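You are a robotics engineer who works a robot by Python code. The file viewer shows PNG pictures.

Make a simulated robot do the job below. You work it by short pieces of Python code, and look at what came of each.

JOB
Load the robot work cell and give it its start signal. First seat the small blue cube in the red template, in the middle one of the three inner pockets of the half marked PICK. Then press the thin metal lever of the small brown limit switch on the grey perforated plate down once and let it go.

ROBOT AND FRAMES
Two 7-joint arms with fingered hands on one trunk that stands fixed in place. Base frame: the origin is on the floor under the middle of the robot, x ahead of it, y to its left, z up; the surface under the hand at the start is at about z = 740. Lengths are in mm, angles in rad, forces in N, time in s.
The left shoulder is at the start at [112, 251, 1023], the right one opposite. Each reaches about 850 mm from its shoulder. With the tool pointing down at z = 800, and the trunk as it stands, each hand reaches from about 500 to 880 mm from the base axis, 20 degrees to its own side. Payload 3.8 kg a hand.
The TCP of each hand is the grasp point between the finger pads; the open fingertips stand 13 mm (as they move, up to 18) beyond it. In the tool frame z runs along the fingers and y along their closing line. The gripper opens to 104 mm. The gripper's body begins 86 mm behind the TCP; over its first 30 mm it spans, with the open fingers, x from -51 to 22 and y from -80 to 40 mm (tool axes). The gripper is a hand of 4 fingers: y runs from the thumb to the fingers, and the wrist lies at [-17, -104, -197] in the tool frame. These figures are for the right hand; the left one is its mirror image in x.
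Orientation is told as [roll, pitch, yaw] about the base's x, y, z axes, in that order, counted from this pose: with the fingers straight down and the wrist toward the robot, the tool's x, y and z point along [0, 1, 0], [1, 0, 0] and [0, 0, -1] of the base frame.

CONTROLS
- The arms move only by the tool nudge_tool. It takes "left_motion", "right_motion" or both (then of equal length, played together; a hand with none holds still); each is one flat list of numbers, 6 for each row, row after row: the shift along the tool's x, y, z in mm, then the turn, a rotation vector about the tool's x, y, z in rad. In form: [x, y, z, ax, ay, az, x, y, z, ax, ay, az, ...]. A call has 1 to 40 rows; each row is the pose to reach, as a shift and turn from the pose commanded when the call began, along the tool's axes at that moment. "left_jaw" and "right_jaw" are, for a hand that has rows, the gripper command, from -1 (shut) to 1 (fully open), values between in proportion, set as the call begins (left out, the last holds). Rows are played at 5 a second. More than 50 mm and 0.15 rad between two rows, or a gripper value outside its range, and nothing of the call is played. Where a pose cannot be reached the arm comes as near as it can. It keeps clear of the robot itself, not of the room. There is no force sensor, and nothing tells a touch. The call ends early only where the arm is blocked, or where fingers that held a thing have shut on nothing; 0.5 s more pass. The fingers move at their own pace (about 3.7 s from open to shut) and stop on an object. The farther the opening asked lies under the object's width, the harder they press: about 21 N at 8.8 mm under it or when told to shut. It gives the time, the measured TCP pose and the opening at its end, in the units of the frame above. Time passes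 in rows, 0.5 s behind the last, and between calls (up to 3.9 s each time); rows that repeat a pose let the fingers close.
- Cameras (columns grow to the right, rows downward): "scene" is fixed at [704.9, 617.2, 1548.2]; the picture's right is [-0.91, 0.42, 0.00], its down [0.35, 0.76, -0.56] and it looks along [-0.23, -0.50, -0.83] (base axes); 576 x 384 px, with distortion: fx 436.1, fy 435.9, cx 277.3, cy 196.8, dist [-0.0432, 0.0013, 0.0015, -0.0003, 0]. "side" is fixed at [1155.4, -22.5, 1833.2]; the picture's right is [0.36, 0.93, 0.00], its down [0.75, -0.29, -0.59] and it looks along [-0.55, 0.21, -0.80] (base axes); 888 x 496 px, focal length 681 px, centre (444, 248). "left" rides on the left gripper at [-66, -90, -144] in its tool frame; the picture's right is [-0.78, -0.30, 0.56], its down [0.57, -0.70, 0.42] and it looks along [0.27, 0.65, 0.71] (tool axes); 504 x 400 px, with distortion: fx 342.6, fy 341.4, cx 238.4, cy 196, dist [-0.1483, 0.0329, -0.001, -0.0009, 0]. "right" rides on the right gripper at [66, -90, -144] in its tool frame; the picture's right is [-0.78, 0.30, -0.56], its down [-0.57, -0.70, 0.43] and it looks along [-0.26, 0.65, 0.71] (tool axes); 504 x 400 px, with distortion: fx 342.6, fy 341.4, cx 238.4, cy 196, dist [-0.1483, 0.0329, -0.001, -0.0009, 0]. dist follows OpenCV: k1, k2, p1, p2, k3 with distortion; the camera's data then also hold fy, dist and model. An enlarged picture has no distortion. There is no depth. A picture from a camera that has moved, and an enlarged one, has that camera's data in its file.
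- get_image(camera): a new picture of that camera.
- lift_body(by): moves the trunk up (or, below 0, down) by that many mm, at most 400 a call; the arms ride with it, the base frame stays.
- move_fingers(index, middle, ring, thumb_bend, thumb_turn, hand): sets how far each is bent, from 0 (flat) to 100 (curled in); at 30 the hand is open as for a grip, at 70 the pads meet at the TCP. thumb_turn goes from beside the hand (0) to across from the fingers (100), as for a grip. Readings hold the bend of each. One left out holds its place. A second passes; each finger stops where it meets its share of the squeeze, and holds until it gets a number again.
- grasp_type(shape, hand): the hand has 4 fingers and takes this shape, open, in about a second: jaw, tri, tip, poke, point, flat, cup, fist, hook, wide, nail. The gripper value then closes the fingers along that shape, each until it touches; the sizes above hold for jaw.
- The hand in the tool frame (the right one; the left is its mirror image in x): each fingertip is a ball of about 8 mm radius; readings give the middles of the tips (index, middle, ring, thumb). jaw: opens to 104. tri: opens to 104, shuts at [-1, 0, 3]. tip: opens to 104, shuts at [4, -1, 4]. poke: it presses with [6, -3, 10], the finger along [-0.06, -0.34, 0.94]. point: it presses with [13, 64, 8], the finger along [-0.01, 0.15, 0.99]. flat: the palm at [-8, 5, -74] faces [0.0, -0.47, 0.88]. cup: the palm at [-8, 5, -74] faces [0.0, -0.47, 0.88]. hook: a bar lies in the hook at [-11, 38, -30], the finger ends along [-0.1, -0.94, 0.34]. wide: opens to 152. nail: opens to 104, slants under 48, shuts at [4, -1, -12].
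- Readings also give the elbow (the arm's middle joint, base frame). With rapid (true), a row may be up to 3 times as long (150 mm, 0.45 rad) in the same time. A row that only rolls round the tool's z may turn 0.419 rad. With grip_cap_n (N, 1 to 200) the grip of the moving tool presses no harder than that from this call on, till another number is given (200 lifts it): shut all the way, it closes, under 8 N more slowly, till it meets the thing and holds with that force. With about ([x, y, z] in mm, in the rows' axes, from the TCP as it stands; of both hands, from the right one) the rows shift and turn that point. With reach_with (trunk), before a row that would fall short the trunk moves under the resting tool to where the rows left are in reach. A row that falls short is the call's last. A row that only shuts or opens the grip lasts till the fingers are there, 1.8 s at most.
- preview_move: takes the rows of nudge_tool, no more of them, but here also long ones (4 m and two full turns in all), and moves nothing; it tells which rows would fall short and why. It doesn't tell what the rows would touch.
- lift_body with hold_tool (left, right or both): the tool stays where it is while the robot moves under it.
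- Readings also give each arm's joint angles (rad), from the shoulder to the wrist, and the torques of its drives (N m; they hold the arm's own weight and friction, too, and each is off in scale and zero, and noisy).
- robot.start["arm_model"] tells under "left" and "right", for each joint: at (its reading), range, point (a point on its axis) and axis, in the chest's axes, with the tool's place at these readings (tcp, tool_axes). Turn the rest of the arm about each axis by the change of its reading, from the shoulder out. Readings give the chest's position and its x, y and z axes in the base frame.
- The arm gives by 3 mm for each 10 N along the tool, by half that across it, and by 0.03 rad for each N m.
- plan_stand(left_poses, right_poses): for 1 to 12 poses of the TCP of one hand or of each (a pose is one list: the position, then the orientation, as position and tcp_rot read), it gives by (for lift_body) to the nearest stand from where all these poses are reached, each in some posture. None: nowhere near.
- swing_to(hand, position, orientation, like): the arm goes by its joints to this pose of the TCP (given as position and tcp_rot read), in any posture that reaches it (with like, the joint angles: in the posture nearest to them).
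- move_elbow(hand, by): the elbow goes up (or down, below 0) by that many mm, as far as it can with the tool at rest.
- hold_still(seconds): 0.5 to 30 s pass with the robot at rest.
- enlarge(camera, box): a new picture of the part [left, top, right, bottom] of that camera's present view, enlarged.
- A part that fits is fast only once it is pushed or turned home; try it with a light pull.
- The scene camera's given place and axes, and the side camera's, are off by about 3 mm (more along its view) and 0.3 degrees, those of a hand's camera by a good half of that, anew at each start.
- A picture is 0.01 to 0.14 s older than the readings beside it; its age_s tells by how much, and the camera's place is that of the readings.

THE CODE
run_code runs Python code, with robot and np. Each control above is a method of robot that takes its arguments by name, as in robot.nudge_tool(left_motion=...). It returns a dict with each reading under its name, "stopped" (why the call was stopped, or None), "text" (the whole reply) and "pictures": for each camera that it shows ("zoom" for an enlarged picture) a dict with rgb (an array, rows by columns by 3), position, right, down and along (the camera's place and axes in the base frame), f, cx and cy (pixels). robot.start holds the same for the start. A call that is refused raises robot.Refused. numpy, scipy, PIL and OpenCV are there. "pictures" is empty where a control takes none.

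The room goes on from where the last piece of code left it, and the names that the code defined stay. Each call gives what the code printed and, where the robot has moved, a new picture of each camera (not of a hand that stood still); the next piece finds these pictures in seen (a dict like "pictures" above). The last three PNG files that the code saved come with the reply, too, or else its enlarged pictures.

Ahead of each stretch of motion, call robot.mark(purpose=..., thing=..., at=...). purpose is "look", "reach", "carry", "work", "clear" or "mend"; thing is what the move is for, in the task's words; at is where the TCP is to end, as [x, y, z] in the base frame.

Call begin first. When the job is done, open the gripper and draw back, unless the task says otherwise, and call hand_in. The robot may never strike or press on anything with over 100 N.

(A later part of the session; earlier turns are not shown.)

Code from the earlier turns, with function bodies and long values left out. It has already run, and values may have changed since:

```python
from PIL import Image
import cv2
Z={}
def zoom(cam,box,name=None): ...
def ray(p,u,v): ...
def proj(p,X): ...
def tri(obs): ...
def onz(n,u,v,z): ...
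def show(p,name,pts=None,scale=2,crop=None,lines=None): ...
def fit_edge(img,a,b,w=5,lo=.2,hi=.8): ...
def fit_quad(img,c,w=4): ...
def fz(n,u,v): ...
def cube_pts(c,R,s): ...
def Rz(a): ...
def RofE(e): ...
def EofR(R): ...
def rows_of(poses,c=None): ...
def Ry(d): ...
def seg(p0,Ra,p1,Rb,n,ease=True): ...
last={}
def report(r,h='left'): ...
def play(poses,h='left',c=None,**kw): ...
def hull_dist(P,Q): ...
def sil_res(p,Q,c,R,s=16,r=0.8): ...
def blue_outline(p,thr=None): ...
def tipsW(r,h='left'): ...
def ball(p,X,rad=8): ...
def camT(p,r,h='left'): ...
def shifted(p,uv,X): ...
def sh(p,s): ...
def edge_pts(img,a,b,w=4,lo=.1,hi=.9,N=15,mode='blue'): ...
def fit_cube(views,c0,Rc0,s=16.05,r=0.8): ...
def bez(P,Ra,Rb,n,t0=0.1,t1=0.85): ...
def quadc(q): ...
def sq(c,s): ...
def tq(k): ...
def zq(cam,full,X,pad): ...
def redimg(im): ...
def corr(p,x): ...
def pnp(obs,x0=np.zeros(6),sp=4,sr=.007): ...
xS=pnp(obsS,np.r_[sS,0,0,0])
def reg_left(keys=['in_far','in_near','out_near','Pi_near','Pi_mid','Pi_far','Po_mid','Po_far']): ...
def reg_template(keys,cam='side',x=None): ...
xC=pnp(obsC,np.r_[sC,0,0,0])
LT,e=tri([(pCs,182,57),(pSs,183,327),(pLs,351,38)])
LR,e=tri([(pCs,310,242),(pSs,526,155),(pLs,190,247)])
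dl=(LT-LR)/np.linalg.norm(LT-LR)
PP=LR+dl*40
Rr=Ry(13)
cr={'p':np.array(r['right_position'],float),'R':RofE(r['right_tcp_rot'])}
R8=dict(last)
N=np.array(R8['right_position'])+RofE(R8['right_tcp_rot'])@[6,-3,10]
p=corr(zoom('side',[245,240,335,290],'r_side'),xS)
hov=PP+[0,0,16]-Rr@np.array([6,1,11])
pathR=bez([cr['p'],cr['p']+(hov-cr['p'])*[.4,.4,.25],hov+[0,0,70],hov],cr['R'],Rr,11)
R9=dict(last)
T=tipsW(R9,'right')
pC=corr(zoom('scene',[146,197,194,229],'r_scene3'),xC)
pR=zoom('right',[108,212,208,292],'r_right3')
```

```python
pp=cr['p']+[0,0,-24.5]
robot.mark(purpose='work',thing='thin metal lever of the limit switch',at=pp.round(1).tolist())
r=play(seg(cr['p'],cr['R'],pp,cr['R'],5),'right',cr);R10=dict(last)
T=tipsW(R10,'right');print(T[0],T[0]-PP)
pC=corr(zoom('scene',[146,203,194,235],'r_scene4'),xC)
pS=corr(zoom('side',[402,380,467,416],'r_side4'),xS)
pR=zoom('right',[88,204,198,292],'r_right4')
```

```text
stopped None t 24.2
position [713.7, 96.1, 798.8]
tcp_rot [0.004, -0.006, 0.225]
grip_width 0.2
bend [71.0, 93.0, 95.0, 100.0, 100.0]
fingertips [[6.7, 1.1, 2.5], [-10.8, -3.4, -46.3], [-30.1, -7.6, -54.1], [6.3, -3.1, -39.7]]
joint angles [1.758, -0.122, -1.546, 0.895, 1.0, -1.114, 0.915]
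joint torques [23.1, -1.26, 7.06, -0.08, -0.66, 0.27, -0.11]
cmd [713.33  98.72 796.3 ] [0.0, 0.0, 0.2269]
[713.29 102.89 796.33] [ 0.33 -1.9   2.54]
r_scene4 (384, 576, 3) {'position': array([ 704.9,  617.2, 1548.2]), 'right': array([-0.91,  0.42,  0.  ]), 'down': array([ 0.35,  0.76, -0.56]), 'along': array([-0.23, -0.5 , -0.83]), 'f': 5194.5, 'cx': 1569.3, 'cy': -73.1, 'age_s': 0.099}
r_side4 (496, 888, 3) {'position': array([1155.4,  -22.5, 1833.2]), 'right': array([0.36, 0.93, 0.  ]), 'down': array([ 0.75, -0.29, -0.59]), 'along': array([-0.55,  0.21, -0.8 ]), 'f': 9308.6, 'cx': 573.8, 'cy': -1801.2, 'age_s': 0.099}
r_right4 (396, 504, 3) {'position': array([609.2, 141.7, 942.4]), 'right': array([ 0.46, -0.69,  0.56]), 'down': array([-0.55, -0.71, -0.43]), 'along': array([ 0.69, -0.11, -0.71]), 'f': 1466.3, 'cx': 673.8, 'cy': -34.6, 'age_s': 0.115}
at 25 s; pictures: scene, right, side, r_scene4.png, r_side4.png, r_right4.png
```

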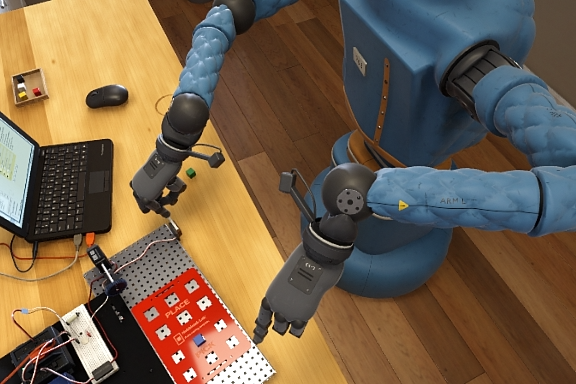

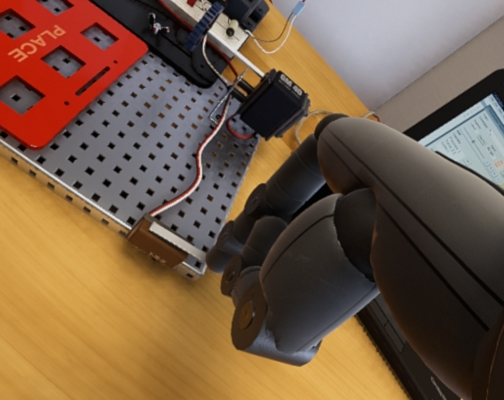

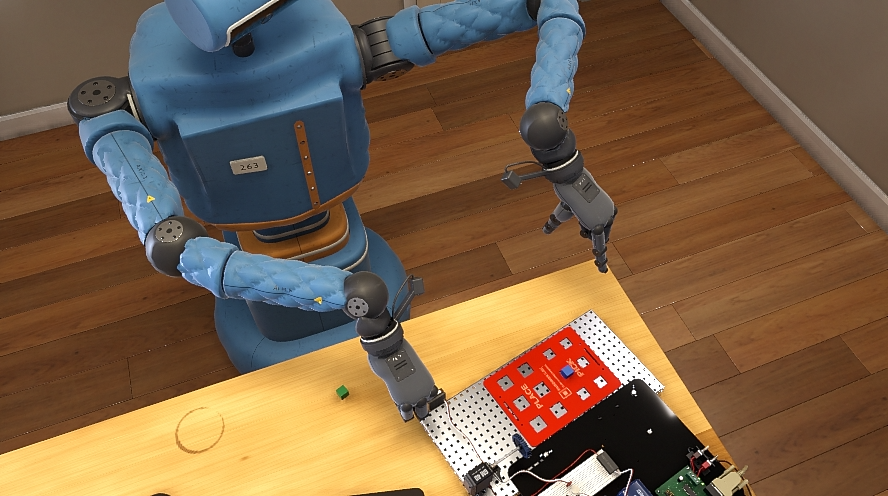

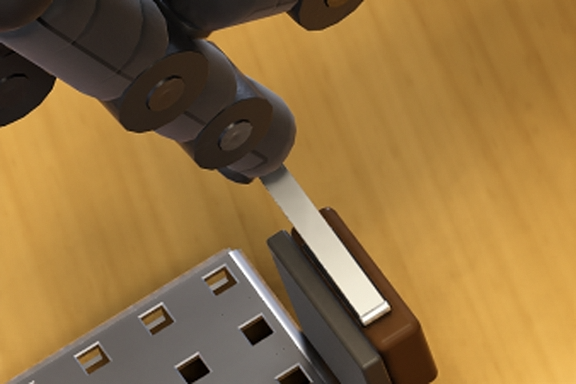

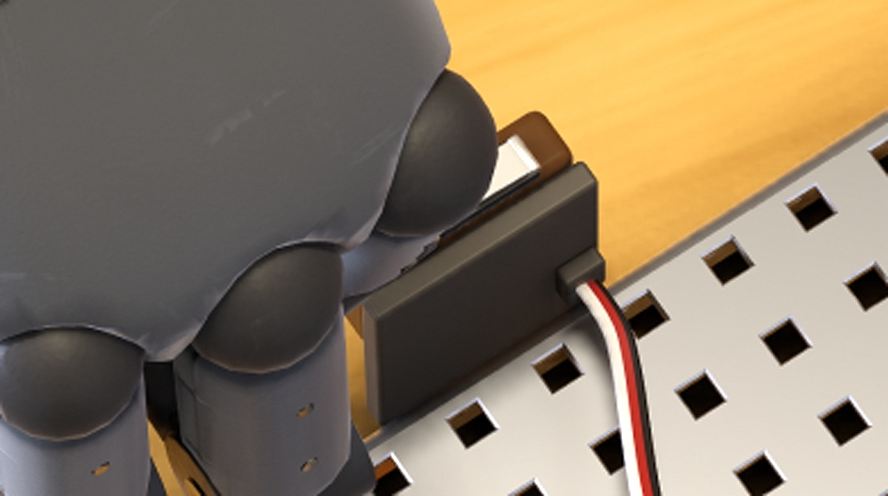

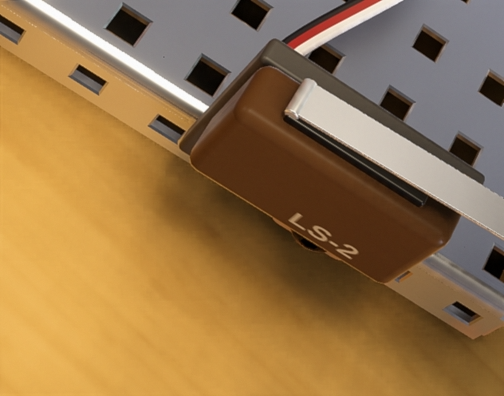

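```python
hd=np.array([dl[0],dl[1],0]);hd/=np.linalg.norm(hd)
def lever_angle(p,a,b,w=4):
    P=edge_pts(p['rgb'],a,b,w,N=25).astype(np.float32);vx,vy,x,y=cv2.fitLine(P,cv2.DIST_HUBER,0,.01,.01).ravel()
    n=np.cross(ray(p,x-vx*50,y-vy*50)[1],ray(p,x+vx*50,y+vy*50)[1])
    return np.degrees(np.arctan(-(n@hd)/n[2]))
print('rest',lever_angle(Z['r_right3'],(180,135),(424,256)),lever_angle(Z['r_right3'],(165,171),(412,291)))
print('now',lever_angle(Z['r_right4'],(316,83),(503,197)),lever_angle(Z['r_right4'],(299,116),(503,239)))
pR=zoom('right',[135,205,240,289],'r_right5')
zoom('scene',[0,105,66,240],'lap1')
```

```text
rest 12.935514714013348 13.268450899111793
now 3.4650325825808754 3.44541901647085
r_right5 (396, 504, 3) {'position': array([609.1, 141.6, 942.4]), 'right': array([ 0.46, -0.69,  0.56]), 'down': array([-0.55, -0.71, -0.43]), 'along': array([ 0.69, -0.11, -0.71]), 'f': 1562.9, 'cx': 489.9, 'cy': -41.4, 'age_s': 0.09}
lap1 (384, 576, 3) {'position': array([ 704.9,  617.2, 1548.2]), 'right': array([-0.91,  0.42,  0.  ]), 'down': array([ 0.35,  0.76, -0.56]), 'along': array([-0.23, -0.5 , -0.83]), 'f': 1215.5, 'cx': 861.7, 'cy': 262.1, 'age_s': 0.103}
at 25 s; pictures: r_right5.png, lap1.png
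```

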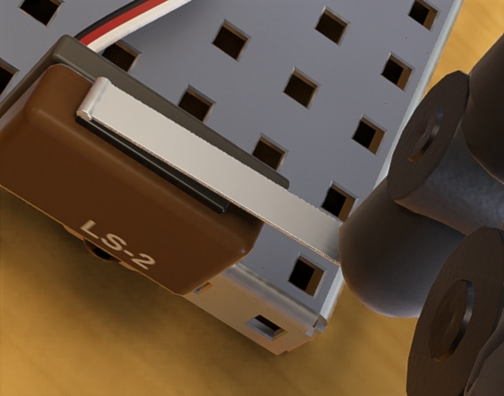

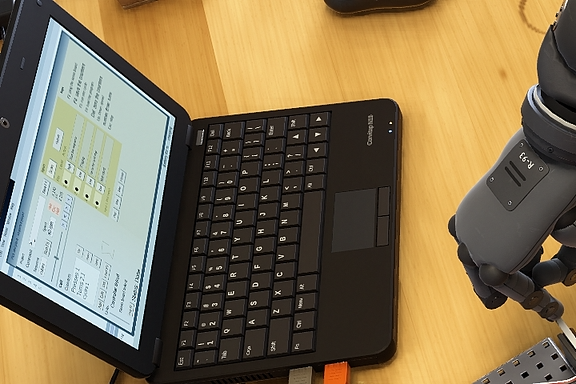

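```python
p=zoom('scene',[0,175,42,232],'lap2')
Image.fromarray(p['rgb']).rotate(-75,expand=True,resample=Image.BICUBIC).resize((1040,1310),Image.BICUBIC).save('f0.png')
a=[Image.fromarray(Z[k]['rgb']).crop((0,200,140,340)).resize((560,560),Image.BICUBIC).rotate(-75,resample=Image.BICUBIC) for k in('lap0','lap1')]
Image.fromarray(np.hstack([np.array(x) for x in a])).save('f1.png')
```

```text
lap2 (384, 576, 3) {'position': array([ 704.9,  617.2, 1548.2]), 'right': array([-0.91,  0.42,  0.  ]), 'down': array([ 0.35,  0.76, -0.56]), 'along': array([-0.23, -0.5 , -0.83]), 'f': 2884.1, 'cx': 2008.8, 'cy': 148.7, 'age_s': 0.103}
at 25 s; pictures: lap2.png, f0.png, f1.png
```

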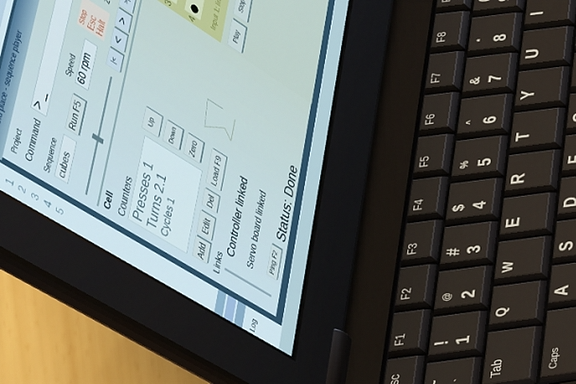

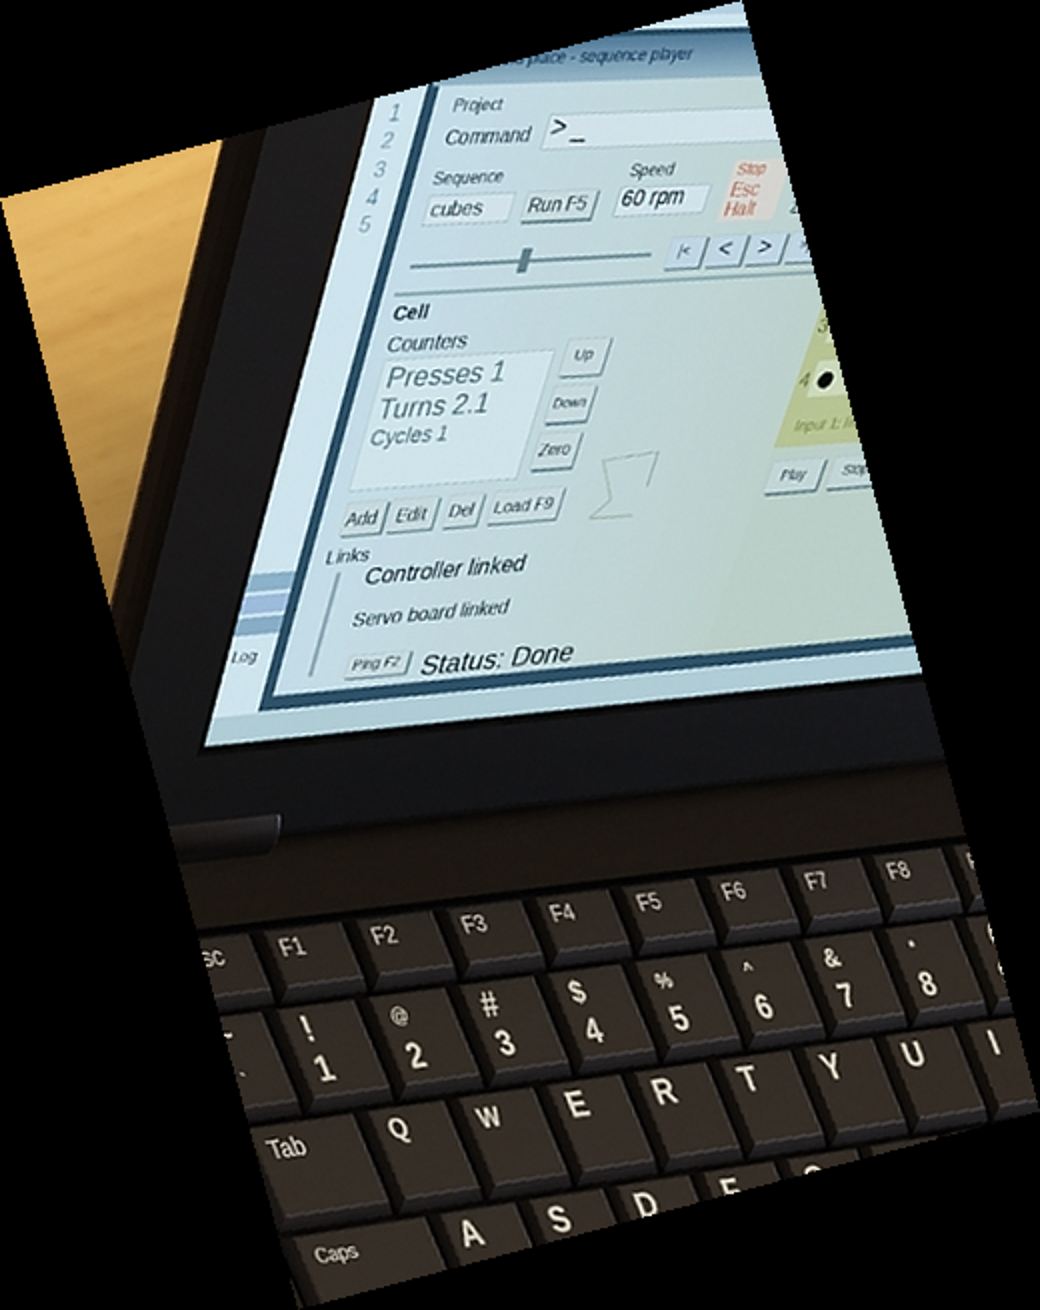

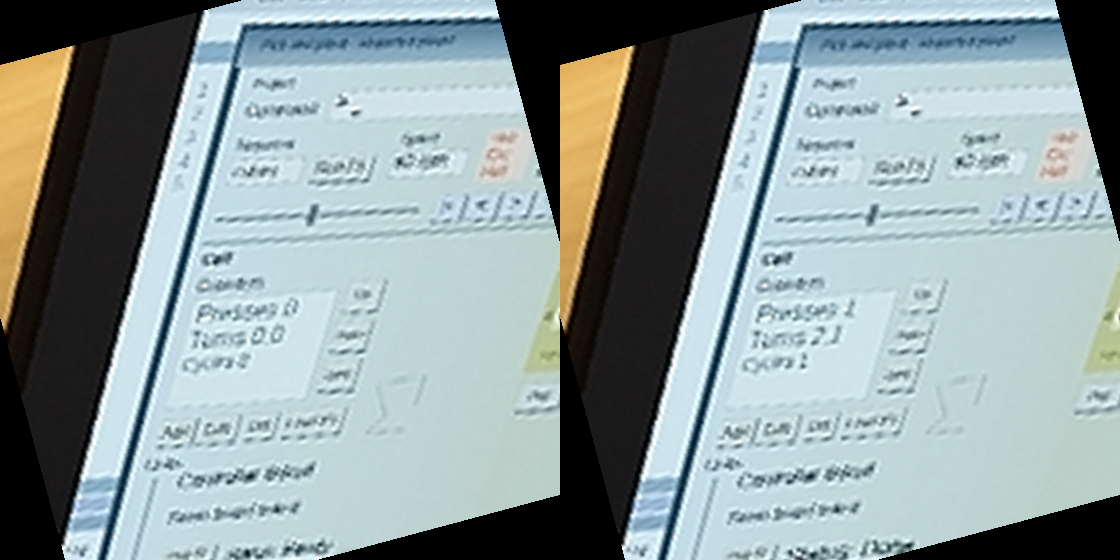

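```python
end=np.array([640,30,930.])
robot.mark(purpose='clear',thing='thin metal lever of the limit switch',at=end.tolist())
p0=cr['p'].copy()
path=[(p0+[0,0,z],cr['R']) for z in(5,13,26,46)]
a=p0+[0,0,46]
path+=[((1-t)**2*a+2*t*(1-t)*(a+[0,0,50])+t*t*end,cr['R']) for t in(.25,.5,.72,.9,1)]
pv=robot.preview_move(right_motion=rows_of(path,cr));print(pv['text'])
if pv['text'].startswith('every row'):
    r=play(path,'right',cr)
    r=robot.grasp_type(shape='jaw',hand='right');report(r,'right')
zoom('scene',[0,175,42,232],'lap3')
zoom('side',[402,380,467,416],'s_side5')
zoom('side',[545,358,595,386],'c_side10')
```

```text
every row is in reach
right fingertips at the last pose, as now bent (base frame): [[638.0, 36.0, 929.0], [639.0, 17.0, 978.0], [639.0, -2.0, 986.0], [635.0, 34.0, 972.0]]
stopped None t 27.6
position [639.6, 28.2, 931.6]
tcp_rot [0.004, -0.007, 0.226]
grip_width 0.2
bend [71.0, 93.0, 95.0, 100.0, 100.0]
fingertips [[7.5, -0.3, 3.2], [-10.8, -3.4, -46.3], [-30.1, -7.6, -54.1], [6.3, -3.1, -39.7]]
joint angles [1.983, 0.208, -1.449, 1.489, 1.143, -1.414, 1.077]
joint torques [21.31, -0.53, 9.84, -1.24, -0.84, 0.32, -0.05]
cmd [640.  30. 930.] [0.0, 0.0, 0.2269]
stopped None t 28.5
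position [639.1, 28.5, 931.5]
tcp_rot [0.003, -0.005, 0.225]
grip_width 94.1
bend [33.0, 35.0, 34.0, 34.0, 98.0]
fingertips [[12.0, 53.6, 4.0], [-11.0, 53.0, 5.2], [-34.3, 54.4, 1.2], [0.1, -58.0, 2.0]]
joint angles [1.983, 0.206, -1.449, 1.487, 1.145, -1.415, 1.075]
joint torques [21.77, -0.14, 9.29, -0.9, -1.06, 0.46, 0.01]
lap3 (384, 576, 3) {'position': array([ 704.9,  617.2, 1548.2]), 'right': array([-0.91,  0.42,  0.  ]), 'down': array([ 0.35,  0.76, -0.56]), 'along': array([-0.23, -0.5 , -0.83]), 'f': 2884.1, 'cx': 2008.8, 'cy': 148.7, 'age_s': 0.116}
s_side5 (496, 888, 3) {'position': array([1155.4,  -22.5, 1833.2]), 'right': array([0.36, 0.93, 0.  ]), 'down': array([ 0.75, -0.29, -0.59]), 'along': array([-0.55,  0.21, -0.8 ]), 'f': 9308.6, 'cx': 573.8, 'cy': -1801.2, 'age_s': 0.112}
c_side10 (496, 888, 3) {'position': array([1155.4,  -22.5, 1833.2]), 'right': array([0.36, 0.93, 0.  ]), 'down': array([ 0.75, -0.29, -0.59]), 'along': array([-0.55,  0.21, -0.8 ]), 'f': 10902.0, 'cx': -1572.0, 'cy': -1736.0, 'age_s': 0.112}
at 29 s; pictures: scene, right, side, lap3.png, s_side5.png, c_side10.png
```

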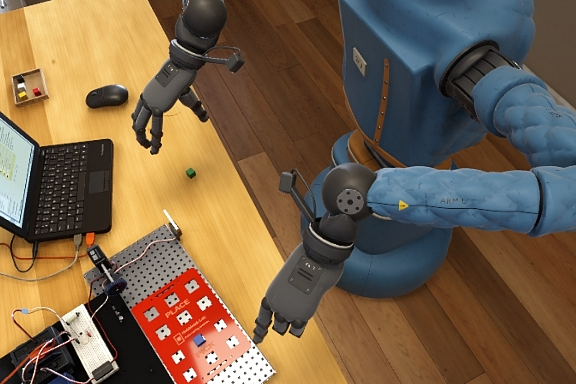

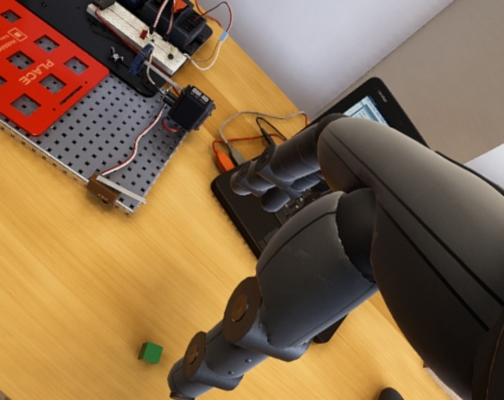

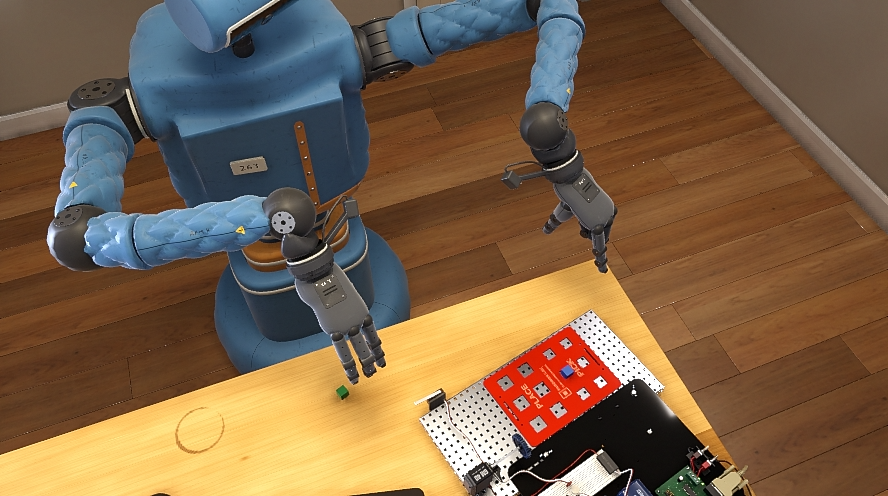

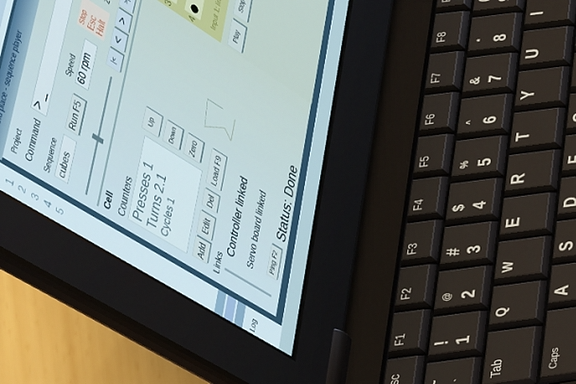

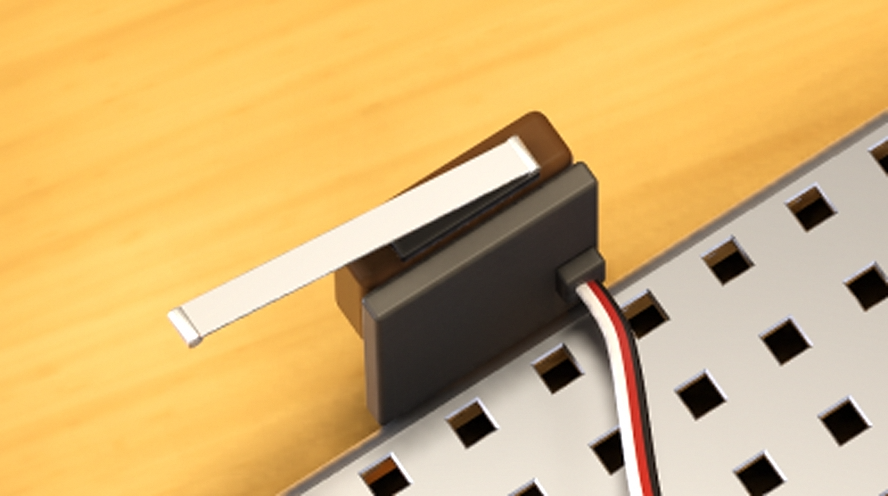

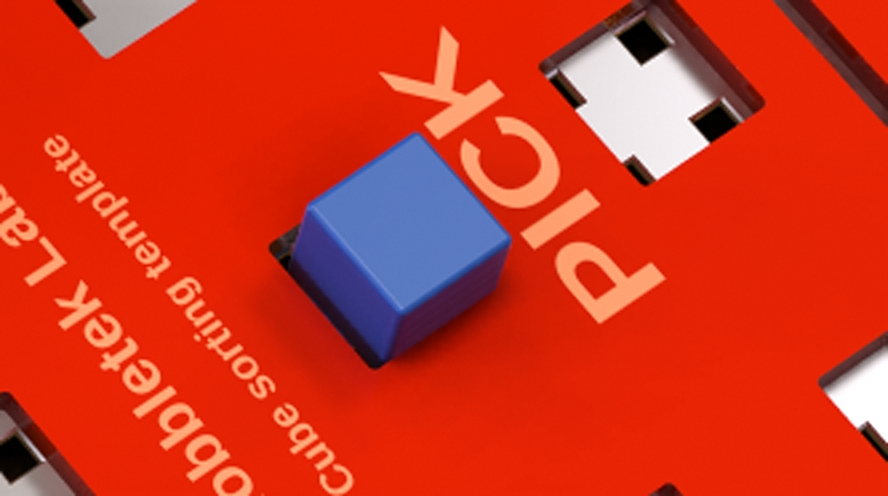

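Request:
hand_in()

```text
Handed in.
```

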